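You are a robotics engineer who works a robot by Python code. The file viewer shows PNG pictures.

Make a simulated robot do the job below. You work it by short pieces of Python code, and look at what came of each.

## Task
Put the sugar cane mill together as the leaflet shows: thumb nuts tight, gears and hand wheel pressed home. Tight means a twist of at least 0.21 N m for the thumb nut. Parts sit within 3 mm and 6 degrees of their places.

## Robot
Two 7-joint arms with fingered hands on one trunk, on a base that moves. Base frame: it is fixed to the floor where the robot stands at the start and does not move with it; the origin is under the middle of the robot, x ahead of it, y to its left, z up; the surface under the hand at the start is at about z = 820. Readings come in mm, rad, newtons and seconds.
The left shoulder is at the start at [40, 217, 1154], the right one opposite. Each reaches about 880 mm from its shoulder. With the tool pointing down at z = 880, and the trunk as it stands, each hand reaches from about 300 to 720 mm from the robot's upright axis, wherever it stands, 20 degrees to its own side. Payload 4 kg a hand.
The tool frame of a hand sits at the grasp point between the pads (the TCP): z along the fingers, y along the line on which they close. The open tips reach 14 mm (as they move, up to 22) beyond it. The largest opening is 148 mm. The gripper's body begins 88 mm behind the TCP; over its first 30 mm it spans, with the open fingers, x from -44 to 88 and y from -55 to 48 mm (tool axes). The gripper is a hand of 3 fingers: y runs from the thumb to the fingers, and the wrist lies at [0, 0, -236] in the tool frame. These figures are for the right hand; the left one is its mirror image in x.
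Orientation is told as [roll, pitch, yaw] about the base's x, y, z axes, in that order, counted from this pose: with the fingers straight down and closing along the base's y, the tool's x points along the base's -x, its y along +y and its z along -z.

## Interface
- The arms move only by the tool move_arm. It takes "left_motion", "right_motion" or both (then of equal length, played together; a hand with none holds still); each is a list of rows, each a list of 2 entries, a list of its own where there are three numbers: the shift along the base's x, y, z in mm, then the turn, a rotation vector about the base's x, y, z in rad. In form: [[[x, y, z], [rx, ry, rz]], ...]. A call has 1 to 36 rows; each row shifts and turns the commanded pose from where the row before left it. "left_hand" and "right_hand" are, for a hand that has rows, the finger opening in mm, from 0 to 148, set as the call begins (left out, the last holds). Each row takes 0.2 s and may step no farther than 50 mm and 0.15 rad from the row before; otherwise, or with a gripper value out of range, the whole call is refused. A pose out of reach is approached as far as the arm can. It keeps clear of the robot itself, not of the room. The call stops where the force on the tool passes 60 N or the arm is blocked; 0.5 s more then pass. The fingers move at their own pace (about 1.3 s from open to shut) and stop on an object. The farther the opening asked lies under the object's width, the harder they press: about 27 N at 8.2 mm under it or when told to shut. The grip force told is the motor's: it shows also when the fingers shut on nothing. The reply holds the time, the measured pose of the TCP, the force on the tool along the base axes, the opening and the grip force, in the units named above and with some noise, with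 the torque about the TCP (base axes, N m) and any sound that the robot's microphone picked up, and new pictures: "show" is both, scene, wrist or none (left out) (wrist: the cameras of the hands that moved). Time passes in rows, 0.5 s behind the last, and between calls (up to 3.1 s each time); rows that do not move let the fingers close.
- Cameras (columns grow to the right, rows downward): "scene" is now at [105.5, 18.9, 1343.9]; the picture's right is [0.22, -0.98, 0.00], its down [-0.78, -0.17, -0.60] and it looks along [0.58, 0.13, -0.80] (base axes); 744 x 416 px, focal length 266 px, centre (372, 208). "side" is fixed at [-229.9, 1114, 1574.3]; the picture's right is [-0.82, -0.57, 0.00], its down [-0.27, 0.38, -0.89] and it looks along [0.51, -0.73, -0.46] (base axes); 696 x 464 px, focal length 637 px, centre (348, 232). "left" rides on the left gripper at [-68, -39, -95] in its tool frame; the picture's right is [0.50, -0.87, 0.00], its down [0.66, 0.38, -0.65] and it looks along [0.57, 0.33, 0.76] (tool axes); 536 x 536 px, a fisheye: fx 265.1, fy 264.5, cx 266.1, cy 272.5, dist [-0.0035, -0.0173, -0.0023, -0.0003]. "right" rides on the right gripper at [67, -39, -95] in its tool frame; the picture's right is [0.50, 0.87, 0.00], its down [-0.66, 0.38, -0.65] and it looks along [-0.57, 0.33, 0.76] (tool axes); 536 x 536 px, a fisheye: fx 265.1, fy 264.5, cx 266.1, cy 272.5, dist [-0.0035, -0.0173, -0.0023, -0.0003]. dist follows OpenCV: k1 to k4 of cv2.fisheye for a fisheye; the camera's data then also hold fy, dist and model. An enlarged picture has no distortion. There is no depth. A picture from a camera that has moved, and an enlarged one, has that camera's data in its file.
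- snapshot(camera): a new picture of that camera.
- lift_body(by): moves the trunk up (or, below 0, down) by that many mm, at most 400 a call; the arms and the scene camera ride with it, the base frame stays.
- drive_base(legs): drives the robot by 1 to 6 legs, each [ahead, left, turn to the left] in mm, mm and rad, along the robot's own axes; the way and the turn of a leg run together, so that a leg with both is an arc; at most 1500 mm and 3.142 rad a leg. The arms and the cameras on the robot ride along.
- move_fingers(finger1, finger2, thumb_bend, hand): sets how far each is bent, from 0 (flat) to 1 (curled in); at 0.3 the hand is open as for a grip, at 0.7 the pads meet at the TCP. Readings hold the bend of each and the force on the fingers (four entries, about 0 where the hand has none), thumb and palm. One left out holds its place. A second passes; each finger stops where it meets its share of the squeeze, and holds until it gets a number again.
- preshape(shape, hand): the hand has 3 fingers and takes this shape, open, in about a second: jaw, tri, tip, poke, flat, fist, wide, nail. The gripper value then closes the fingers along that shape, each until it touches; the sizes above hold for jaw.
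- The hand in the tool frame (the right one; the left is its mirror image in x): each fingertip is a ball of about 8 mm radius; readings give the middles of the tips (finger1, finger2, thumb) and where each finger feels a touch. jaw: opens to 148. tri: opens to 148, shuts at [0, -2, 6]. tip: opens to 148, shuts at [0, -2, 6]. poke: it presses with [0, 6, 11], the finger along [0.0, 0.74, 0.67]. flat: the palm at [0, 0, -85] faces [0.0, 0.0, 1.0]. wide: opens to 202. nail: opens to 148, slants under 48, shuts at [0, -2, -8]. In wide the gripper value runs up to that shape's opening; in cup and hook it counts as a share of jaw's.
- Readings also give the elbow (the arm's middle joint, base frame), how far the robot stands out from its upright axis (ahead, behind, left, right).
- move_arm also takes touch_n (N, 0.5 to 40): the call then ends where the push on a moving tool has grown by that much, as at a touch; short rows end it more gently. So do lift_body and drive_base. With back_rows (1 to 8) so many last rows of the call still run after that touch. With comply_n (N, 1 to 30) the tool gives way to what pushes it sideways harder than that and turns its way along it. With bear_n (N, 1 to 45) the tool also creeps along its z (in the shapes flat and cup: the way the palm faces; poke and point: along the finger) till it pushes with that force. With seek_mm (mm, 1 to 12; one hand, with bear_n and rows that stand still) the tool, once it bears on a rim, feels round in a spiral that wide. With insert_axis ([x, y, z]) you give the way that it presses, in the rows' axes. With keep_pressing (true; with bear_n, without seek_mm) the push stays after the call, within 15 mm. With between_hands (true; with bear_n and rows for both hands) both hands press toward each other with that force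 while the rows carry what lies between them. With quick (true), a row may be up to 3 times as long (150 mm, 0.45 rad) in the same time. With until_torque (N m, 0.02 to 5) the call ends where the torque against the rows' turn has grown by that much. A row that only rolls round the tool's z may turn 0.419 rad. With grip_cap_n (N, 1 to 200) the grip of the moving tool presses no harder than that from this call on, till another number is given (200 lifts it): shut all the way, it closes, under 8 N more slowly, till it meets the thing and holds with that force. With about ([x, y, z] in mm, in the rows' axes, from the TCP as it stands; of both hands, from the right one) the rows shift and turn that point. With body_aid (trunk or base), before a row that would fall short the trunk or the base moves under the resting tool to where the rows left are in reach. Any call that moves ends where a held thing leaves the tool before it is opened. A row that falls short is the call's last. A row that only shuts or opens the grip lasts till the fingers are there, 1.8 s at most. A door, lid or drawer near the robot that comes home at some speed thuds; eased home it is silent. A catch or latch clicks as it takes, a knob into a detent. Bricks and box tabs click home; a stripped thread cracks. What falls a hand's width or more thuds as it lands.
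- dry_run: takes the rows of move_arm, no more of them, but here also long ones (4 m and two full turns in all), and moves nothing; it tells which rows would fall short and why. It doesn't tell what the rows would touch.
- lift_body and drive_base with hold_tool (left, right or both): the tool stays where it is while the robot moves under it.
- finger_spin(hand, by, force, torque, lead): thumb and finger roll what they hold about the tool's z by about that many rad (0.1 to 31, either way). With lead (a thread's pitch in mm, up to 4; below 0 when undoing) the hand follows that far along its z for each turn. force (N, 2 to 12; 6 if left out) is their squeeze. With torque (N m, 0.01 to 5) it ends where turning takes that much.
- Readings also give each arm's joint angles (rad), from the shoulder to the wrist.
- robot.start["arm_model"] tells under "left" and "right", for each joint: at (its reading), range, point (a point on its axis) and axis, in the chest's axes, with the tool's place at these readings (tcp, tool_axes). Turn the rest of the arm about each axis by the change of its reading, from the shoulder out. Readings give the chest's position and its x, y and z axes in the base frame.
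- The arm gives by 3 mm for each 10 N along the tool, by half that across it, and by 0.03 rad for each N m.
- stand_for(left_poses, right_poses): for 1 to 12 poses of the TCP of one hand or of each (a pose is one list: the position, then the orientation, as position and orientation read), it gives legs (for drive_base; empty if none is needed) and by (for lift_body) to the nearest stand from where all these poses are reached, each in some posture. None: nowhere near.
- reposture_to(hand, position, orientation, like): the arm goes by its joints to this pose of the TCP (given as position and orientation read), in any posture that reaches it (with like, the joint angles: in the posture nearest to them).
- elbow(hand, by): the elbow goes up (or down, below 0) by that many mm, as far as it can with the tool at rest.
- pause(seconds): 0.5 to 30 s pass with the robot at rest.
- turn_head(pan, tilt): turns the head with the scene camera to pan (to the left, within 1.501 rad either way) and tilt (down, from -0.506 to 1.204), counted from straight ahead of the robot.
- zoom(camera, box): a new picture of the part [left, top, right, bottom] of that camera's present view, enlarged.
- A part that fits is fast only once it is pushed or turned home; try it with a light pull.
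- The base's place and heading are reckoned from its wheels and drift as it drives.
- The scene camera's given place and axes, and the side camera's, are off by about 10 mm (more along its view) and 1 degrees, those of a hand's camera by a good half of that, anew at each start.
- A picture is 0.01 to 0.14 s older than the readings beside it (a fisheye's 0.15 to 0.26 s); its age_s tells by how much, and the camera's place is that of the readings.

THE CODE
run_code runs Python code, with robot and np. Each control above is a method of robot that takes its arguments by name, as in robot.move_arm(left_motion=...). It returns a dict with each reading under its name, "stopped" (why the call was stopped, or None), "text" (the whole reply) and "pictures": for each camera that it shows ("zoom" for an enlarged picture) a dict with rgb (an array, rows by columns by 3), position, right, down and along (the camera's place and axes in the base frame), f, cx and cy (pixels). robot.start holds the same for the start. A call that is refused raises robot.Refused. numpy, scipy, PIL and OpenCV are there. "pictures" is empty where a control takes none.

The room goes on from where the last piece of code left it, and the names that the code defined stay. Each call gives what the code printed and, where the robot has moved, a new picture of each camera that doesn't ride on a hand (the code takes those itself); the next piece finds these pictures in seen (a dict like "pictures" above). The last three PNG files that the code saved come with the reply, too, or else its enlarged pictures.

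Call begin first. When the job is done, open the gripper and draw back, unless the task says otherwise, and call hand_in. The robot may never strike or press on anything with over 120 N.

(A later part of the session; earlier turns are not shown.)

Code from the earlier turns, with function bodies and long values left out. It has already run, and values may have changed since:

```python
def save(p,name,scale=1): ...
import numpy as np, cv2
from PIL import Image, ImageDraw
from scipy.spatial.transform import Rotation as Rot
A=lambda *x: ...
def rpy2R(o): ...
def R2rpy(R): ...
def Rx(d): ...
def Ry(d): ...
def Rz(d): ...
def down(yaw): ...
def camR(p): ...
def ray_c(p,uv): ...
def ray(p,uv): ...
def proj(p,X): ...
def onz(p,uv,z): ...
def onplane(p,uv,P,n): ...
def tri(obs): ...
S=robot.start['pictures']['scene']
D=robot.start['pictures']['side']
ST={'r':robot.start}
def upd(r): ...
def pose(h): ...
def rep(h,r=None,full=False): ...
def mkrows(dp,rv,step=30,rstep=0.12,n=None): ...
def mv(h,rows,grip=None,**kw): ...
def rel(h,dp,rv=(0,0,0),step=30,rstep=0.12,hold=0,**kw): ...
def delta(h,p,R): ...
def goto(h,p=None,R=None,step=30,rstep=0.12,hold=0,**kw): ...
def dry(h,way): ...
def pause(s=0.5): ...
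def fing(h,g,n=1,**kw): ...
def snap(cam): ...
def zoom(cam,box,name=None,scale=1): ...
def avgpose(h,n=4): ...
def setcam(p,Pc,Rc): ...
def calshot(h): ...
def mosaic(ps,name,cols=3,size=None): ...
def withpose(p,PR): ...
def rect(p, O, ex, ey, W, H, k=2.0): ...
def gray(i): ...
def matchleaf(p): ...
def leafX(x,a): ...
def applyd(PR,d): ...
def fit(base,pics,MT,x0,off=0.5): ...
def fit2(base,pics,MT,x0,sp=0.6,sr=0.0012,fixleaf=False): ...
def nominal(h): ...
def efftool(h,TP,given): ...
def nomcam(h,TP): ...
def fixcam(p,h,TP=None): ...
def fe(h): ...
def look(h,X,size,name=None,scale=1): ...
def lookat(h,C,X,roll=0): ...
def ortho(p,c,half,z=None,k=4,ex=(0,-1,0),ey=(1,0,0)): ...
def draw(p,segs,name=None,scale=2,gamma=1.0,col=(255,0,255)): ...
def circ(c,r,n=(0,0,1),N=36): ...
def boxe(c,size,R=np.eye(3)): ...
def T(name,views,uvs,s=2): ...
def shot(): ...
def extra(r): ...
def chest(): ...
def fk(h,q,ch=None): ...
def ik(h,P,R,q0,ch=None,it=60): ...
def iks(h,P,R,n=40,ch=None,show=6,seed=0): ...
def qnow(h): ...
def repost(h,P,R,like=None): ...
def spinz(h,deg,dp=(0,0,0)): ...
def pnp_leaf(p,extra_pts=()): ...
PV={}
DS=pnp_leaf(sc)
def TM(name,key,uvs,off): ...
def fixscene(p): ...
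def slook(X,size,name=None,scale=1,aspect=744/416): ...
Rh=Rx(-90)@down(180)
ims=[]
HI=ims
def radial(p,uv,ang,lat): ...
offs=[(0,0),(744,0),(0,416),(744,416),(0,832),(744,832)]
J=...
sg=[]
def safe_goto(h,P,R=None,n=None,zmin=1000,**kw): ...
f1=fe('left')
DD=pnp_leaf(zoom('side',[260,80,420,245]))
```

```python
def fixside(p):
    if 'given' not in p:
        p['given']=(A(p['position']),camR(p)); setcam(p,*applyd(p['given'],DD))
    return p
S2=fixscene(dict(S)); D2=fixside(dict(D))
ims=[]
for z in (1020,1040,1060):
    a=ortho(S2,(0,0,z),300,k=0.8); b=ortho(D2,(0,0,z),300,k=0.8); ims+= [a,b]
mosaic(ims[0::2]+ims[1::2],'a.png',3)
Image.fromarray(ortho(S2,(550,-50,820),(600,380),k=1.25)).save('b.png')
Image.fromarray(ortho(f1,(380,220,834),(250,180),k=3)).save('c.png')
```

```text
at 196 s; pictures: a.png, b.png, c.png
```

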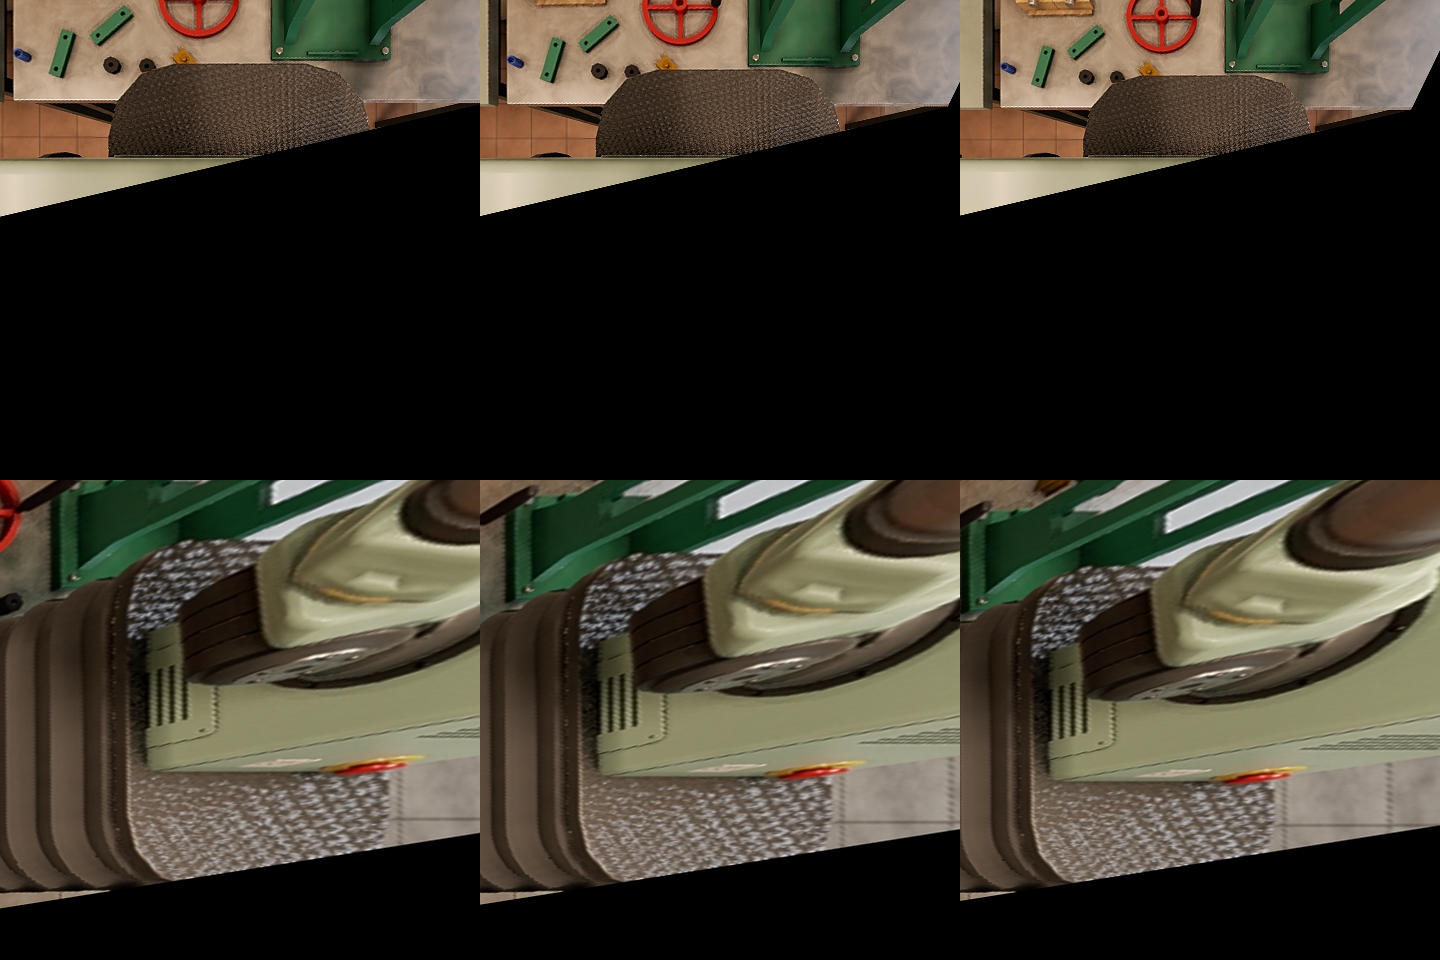

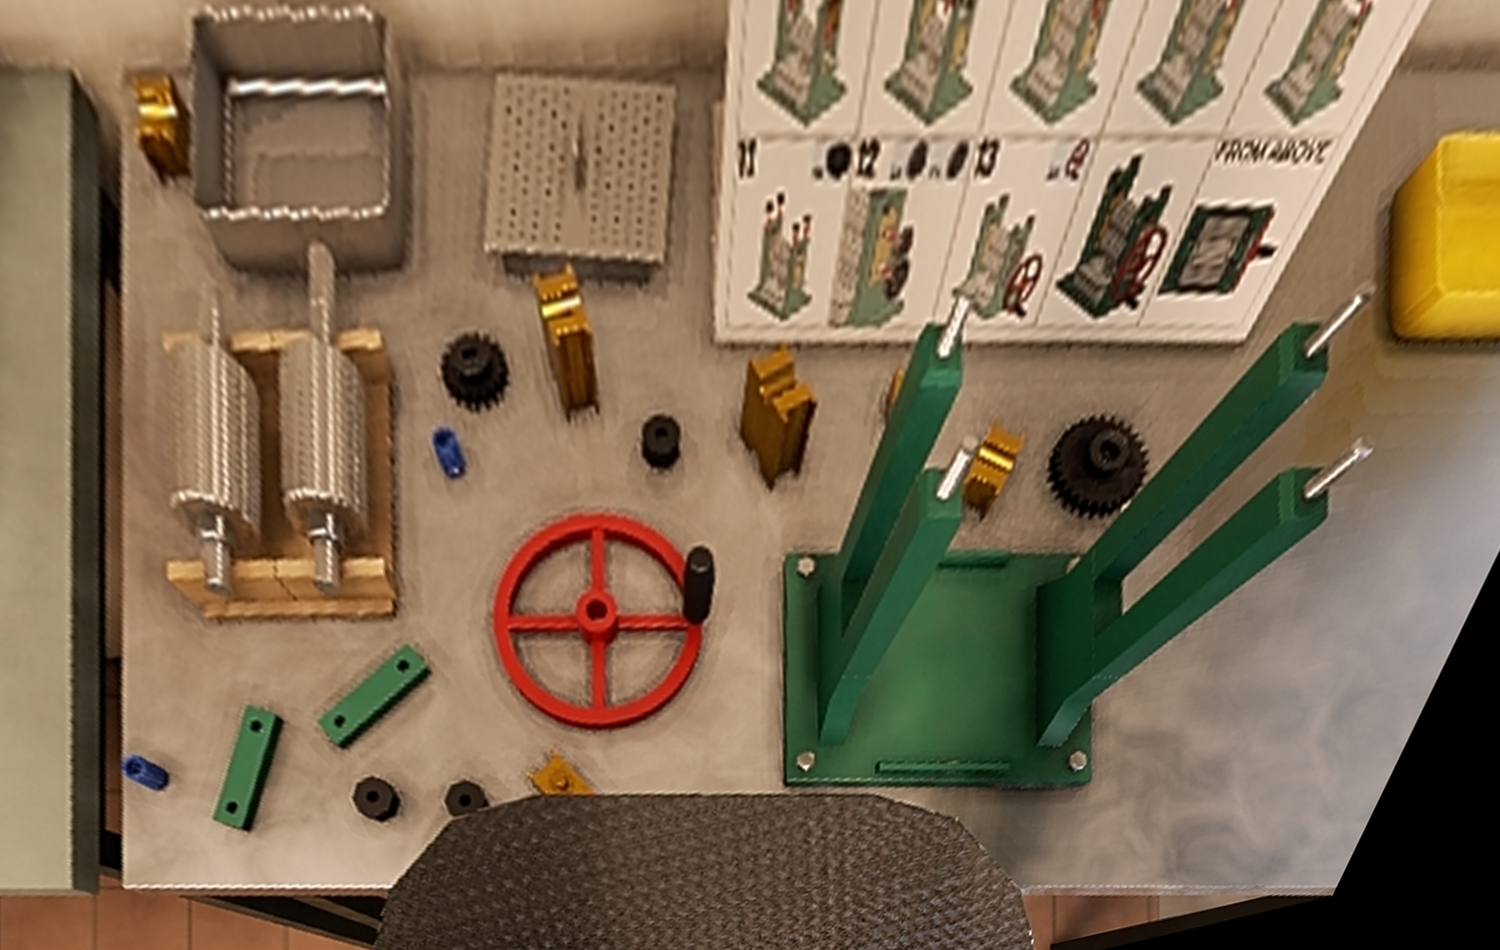

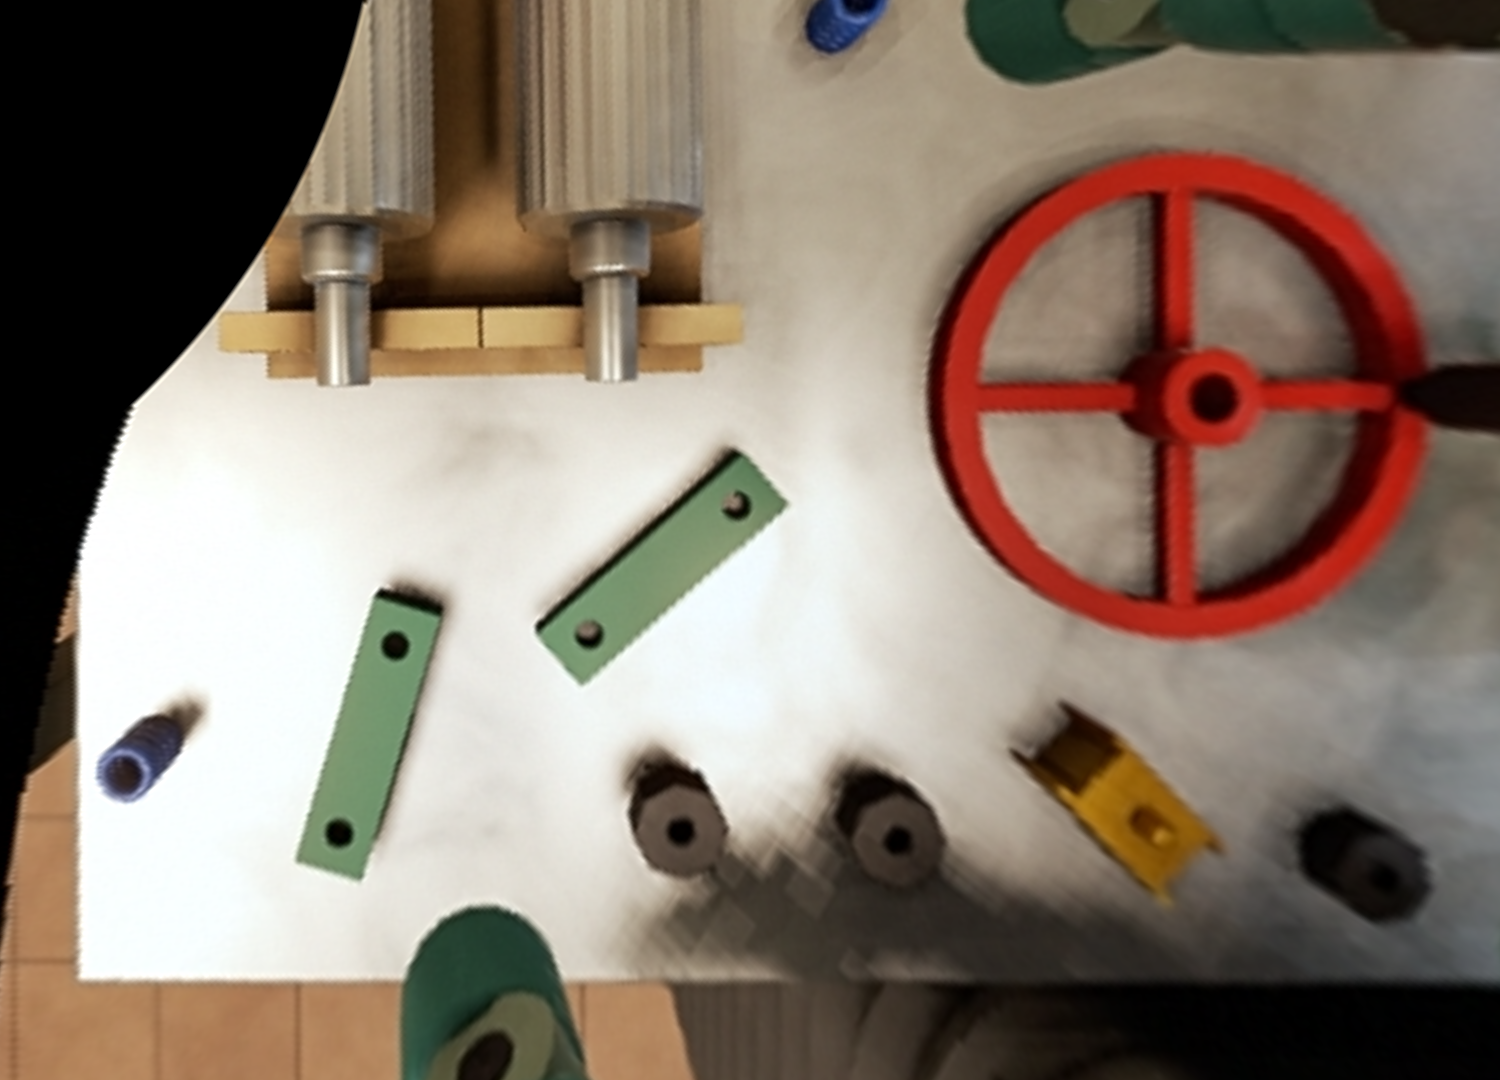

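```python
a=upd(robot.turn_head(pan=1.45,tilt=0.9))['pictures']['scene']
b=upd(robot.turn_head(pan=-1.45,tilt=0.7))['pictures']['scene']
upd(robot.turn_head(pan=0.218,tilt=0.927))
mosaic([a,b],'a.png',1,1100)
mosaic([fe('right'),fe('left')],'b.png',2)
```

```text
at 203 s; pictures: scene, side, a.png, b.png
```

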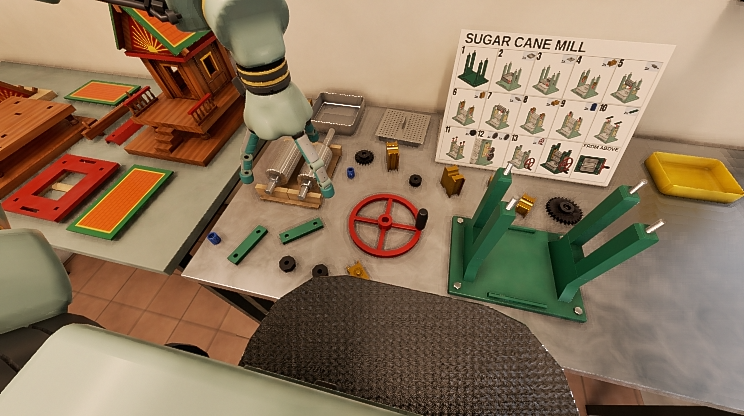

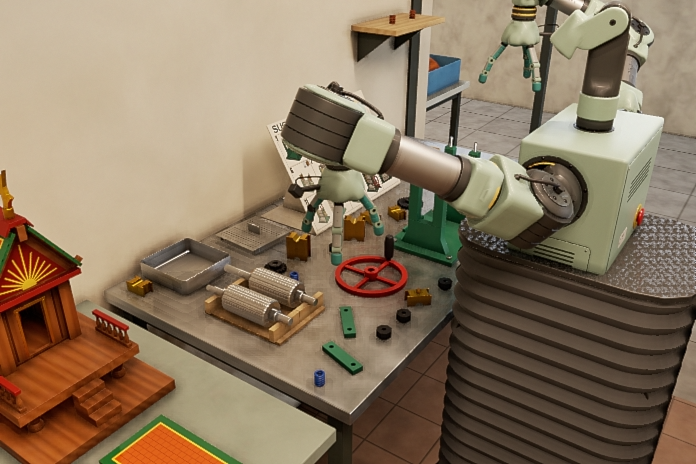

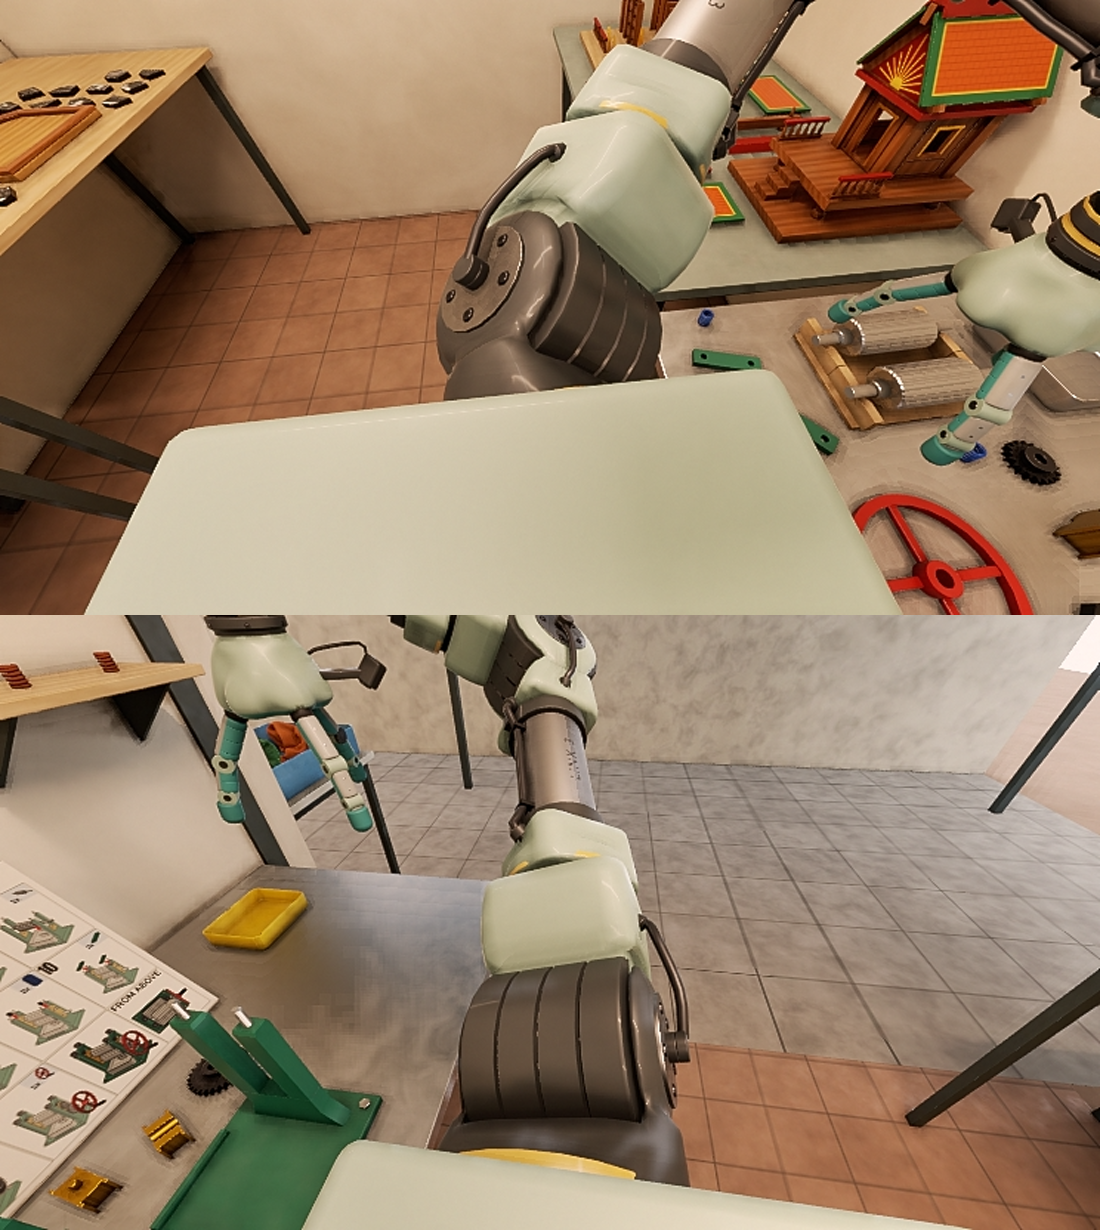

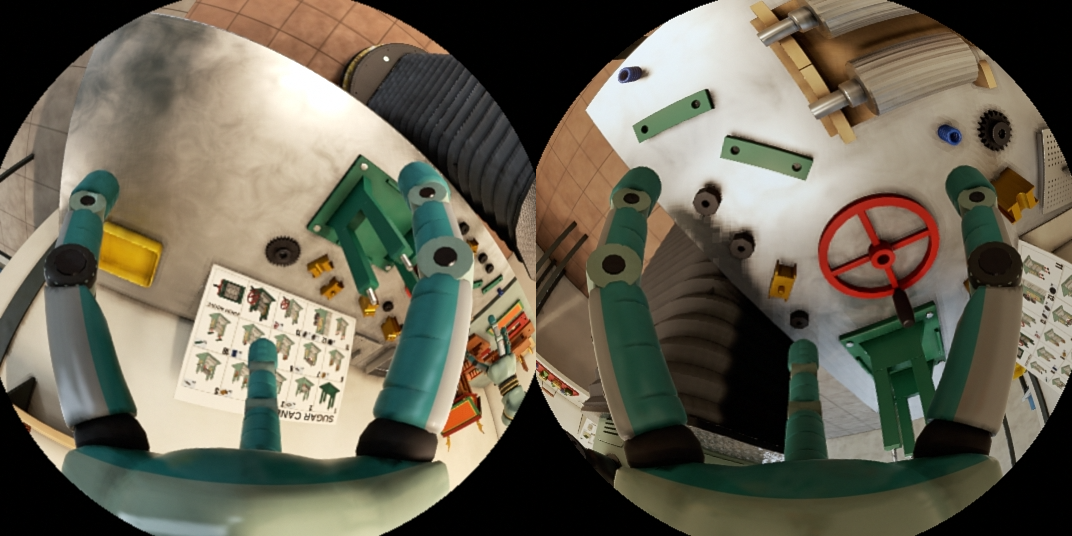

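```python
k=1100/744; fixscene(a); fixscene(b)
print('leg',onz(a,A(305,232)/k,0),'corner',onz(a,A(210,48)/k,800),'edge',onz(a,A(0,240)/k,800))
print('left legs',tri([(a,A(0,400)/k),(a,A(150,465)/k)])[0], [ (lambda o,d:np.degrees(np.arctan2(d[1],d[0])))(*ray(a,A(u)/k)) for u in [(0,400),(150,465),(0,480),(130,505)]], onz(a,A(0,400)/k,800),onz(a,A(0,480)/k,800))
print('right leg',onz(b,A(912,507)/k,0),onz(b,A(1100,375)/k,750),'far post',onz(b,A(993,195)/k,0))
Image.fromarray(np.maximum(ortho(a,(0,0,0),1500,k=0.35),ortho(b,(0,0,0),1500,k=0.35))).save('a.png')
```

```text
leg [-1073.19  1758.63     0.  ] corner [-1041.5   1848.35   800.  ] edge [-1034.17   808.59   800.  ]
left legs [  32.5    84.05 1333.74] [np.float64(156.93888116798607), np.float64(157.69394881400487), np.float64(163.0763646198888), np.float64(162.43085227056972)] [-763.95  423.13  800.  ] [-677.74  300.16  800.  ]
right leg [-1059.09  -806.02     0.  ] [-943.53 -726.65  750.  ] far post [-2963.62 -3401.95     0.  ]
at 203 s; pictures: a.png
```

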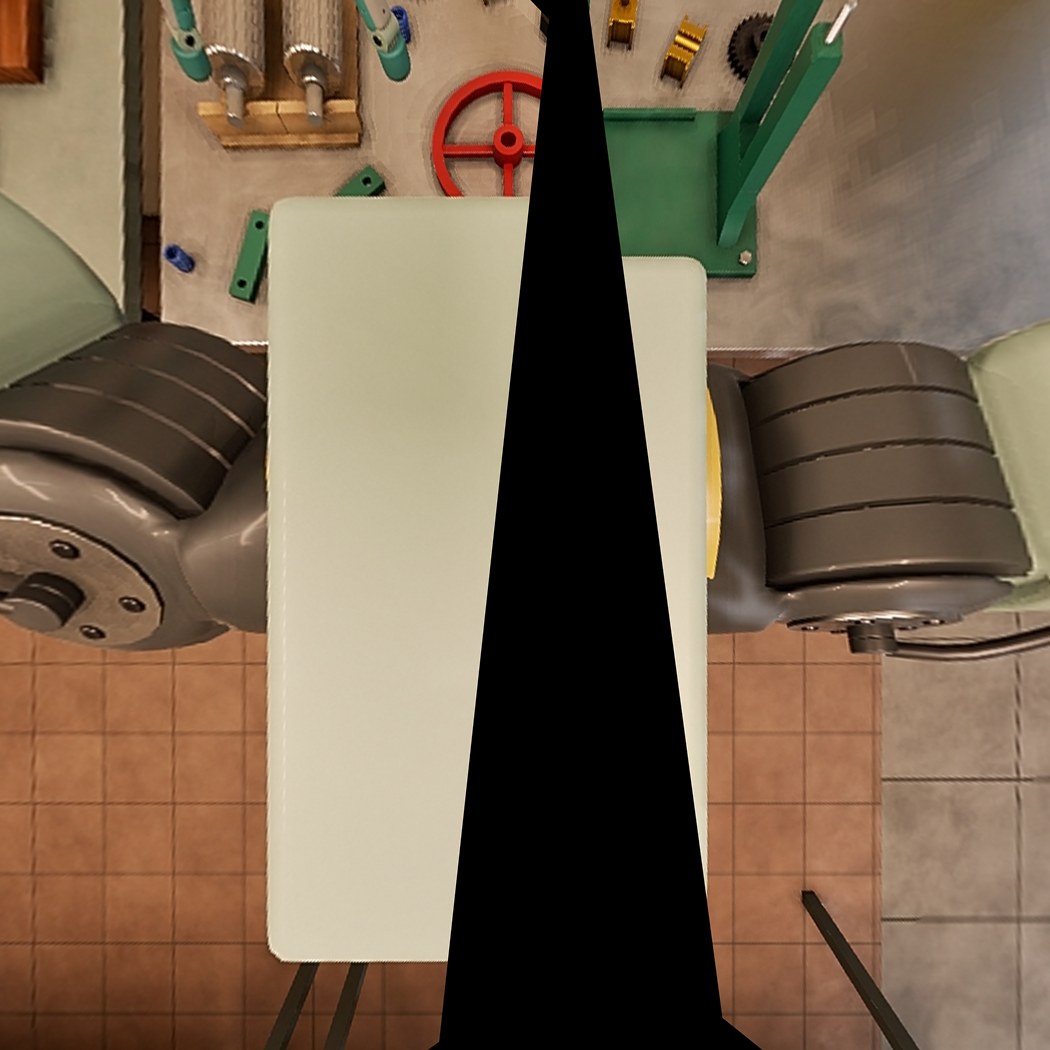

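```python
RV={}
safe_goto('right',(560,-400,1130),down(10),zmin=1100)
for i,(P,R) in enumerate([((565,-350,1020),down(20)),((570,-130,1020),down(-10))]):
    safe_goto('right',P,R,zmin=1120); pause(); rep('right')
    RV[i]={k:look('right',X,s) for k,X,s in [('low',(545,-235,835),45),('top',(583,-169,835),45),('gear',(551,-324,830),50),('mid',(570,-70,850),55)]}
for i in range(2): mosaic(list(RV[i].values()),'ab'[i]+'.png',2,700)
```

```text
right pos [565.1, -349.4, 1019.6] rpy [ 0.3  0.2 20.1] F [-0.3, -0.5, 0.0] T [0.0, 0.01, 0.0] gap 147.9 grip 0.1 stop: None
right pos [570.8, -131.1, 1020.1] rpy [ -0.1  -0.1 -10.4] F [-0.2, 0.3, -1.0] T [-0.01, 0.01, 0.01] gap 147.9 grip 0.1 stop: None
at 213 s; pictures: scene, side, a.png, b.png
```

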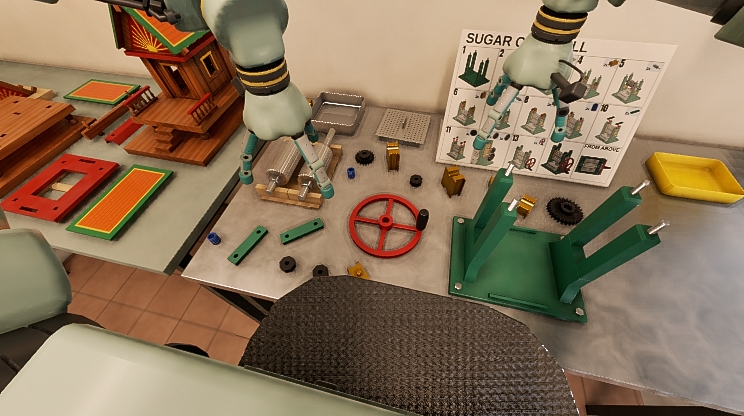

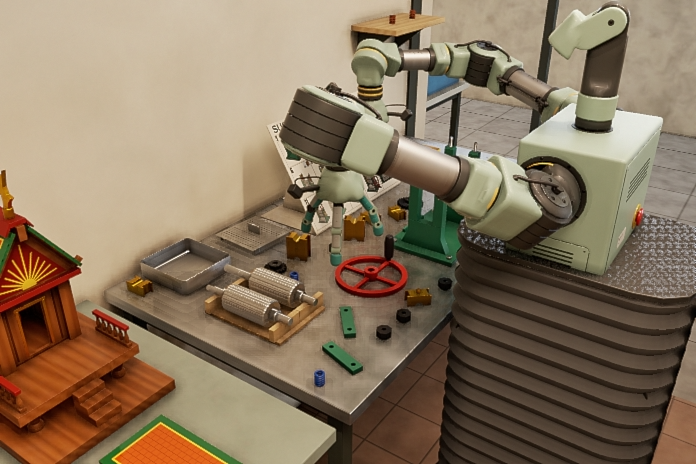

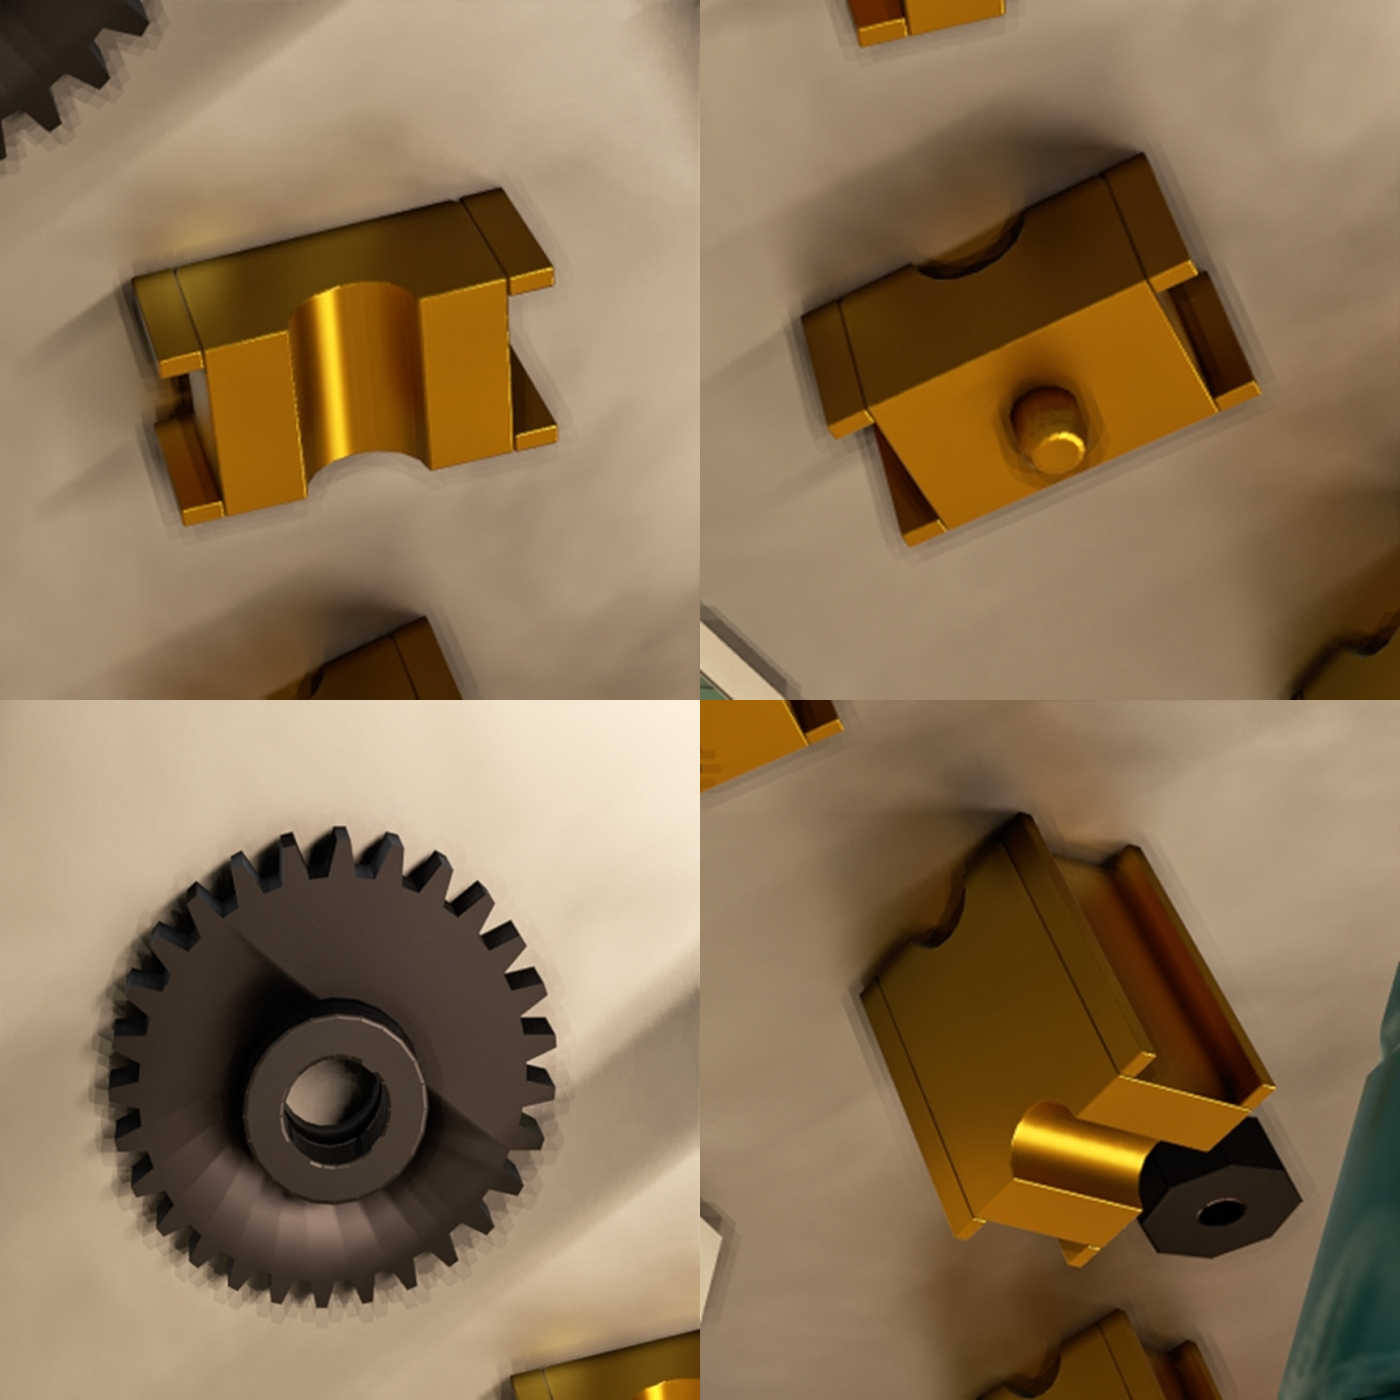

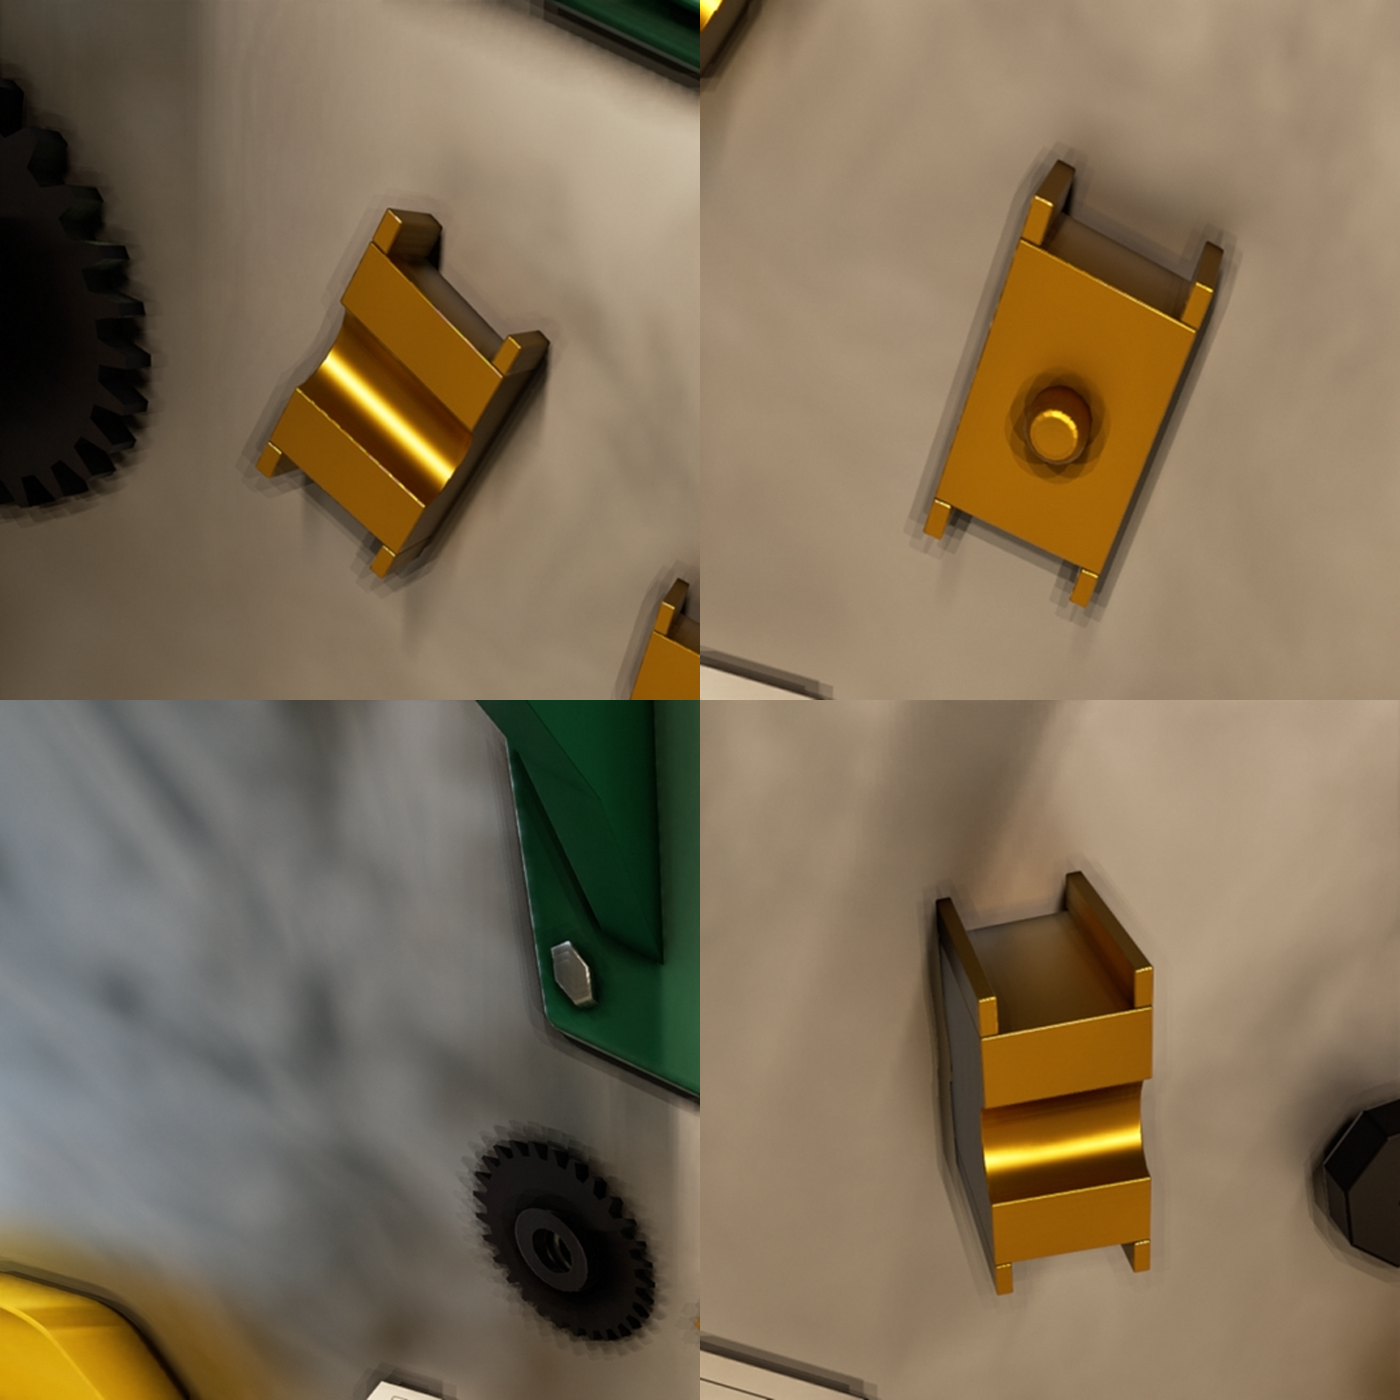

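```python
k=700/536
def TB(key,off,pts):
    X=[T(key,[RV[0][key],RV[1][key]],[A(a)-off,A(b)-off],k) for a,b in pts]; X=np.array(X[:4])
    c=X.mean(0); ax=(X[2]+X[3]-X[0]-X[1])/2; w=(X[1]+X[3]-X[0]-X[2])/2
    print('  centre',c,'L',np.linalg.norm(ax).round(2),'W',np.linalg.norm(w).round(2),'yaw',np.degrees(np.arctan2(ax[1],ax[0])).round(2)); return c
TB('low',A(0,0),[((553,268),(390,209)),((557,441),(521,343)),((159,361),(256,466)),((185,525),(383,577)),((508,279),(372,242)),((206,349),(271,441)),((420,297),(342,301)),((289,331),(298,388))])
TB('top',A(700,0),[((1192,260),(1034,195)),((1261,394),(1214,289)),((829,424),(923,534)),((909,547),(1086,607)),((1058,452),(1054,437))])
TB('mid',A(700,700),[((1143,1052),(979,1000)),((1275,1089),(1153,967)),((955,1236),(997,1294)),((1078,1268),(1149,1270)),((1018,813),(936,901))])
T('gear hub',[RV[0]['gear'],RV[1]['gear']],[(335,1108-700),(551,1250-700)],k)
safe_goto('right',(560,-400,1150),down(10),zmin=1150); safe_goto('right',(380,-430,1170),down(0),zmin=1150); rep('right',full=True)
LVV={}
for i,(P,R) in enumerate([((570,300,1010),down(150)),((560,150,1010),down(230))]):
    safe_goto('left',P,R,zmin=1120); pause(); rep('left')
    LVV[i]=dict(fe=fe('left'),gear=look('left',(622,175,830),45),mid=look('left',(622,97,850),55),spr=look('left',(556,192,835),40),nut=look('left',(565,20,830),40))
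for i in range(2): mosaic([LVV[i][k_] for k_ in('gear','mid','spr','nut')],'ab'[i]+'.png',2,600)
mosaic([ortho(LVV[0]['fe'],(560,310,862),(110,160),k=3.3),ortho(PV[0]['roll'],(560,310,862),(110,160),k=3.3)],'c.png',2)
```

```text
low [ 513.31 -235.83  845.25] [0.36, 0.36]
low [ 524.59 -212.11  845.32] [0.67, 0.67]
low [ 559.43 -258.51  845.43] [0.37, 0.37]
low [ 570.99 -234.36  845.15] [0.37, 0.37]
low [ 518.58 -238.5   845.59] [0.25, 0.25]
low [ 554.05 -255.74  845.31] [0.06, 0.06]
low [ 528.56 -243.47  845.03] [0.25, 0.25]
low [ 544.09 -250.81  845.42] [0.25, 0.25]
  centre [ 542.08 -235.2   845.29] L 51.43 W 26.51 yaw -25.9
top [ 556.77 -179.22  845.67] [0.15, 0.15]
top [ 560.55 -152.5   845.22] [0.42, 0.42]
top [ 607.92 -186.39  845.28] [0.15, 0.15]
top [ 611.72 -159.71  845.12] [0.3, 0.3]
top [ 584.38 -169.43  854.02] [0.08, 0.08]
  centre [ 584.24 -169.46  845.32] L 51.66 W 26.97 yaw -8.0
mid [550.22 -90.48 879.13] [0.26, 0.26]
mid [537.36 -67.05 879.03] [0.41, 0.41]
mid [595.   -65.61 879.17] [0.21, 0.21]
mid [582.45 -41.91 878.91] [0.41, 0.41]
mid [550.46 -90.52 820.9 ] [0.39, 0.39]
  centre [566.26 -66.26 879.06] L 51.42 W 26.77 yaw 29.09
gear hub [ 551.63 -325.11  839.67] [0.36, 0.36]
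right pos [378.1, -430.4, 1167.0] rpy [-0.1 -0.1  0.2] F [-0.6, -1.5, -0.7] T [0.03, -0.03, 0.01] gap 147.9 grip 0.0 stop: None
   tips [[70.6, 41.7, 6.5], [-71.2, 40.9, 6.3], [-0.2, -81.6, 6.6]] ff [0.1, 0.1, 0.0, 0.1, 0.1, 0.1] bend [0.3, 0.3, 0.3] q [2.595, 1.154, -2.094, 1.724, -2.119, 2.51, 1.122] elb [143.0, -540.2, 1294.8]
left pos [570.1, 299.8, 1008.7] rpy [  0.1   0.2 149.6] F [0.1, -0.2, 0.0] T [0.02, 0.02, 0.01] gap 147.7 grip 0.0 stop: None
left pos [559.5, 151.0, 1012.0] rpy [  -0.2   -0.4 -129.8] F [-0.7, -0.2, -0.2] T [0.03, 0.02, 0.01] gap 147.7 grip 0.1 stop: None
at 230 s; pictures: scene, side, a.png, b.png, c.png
```

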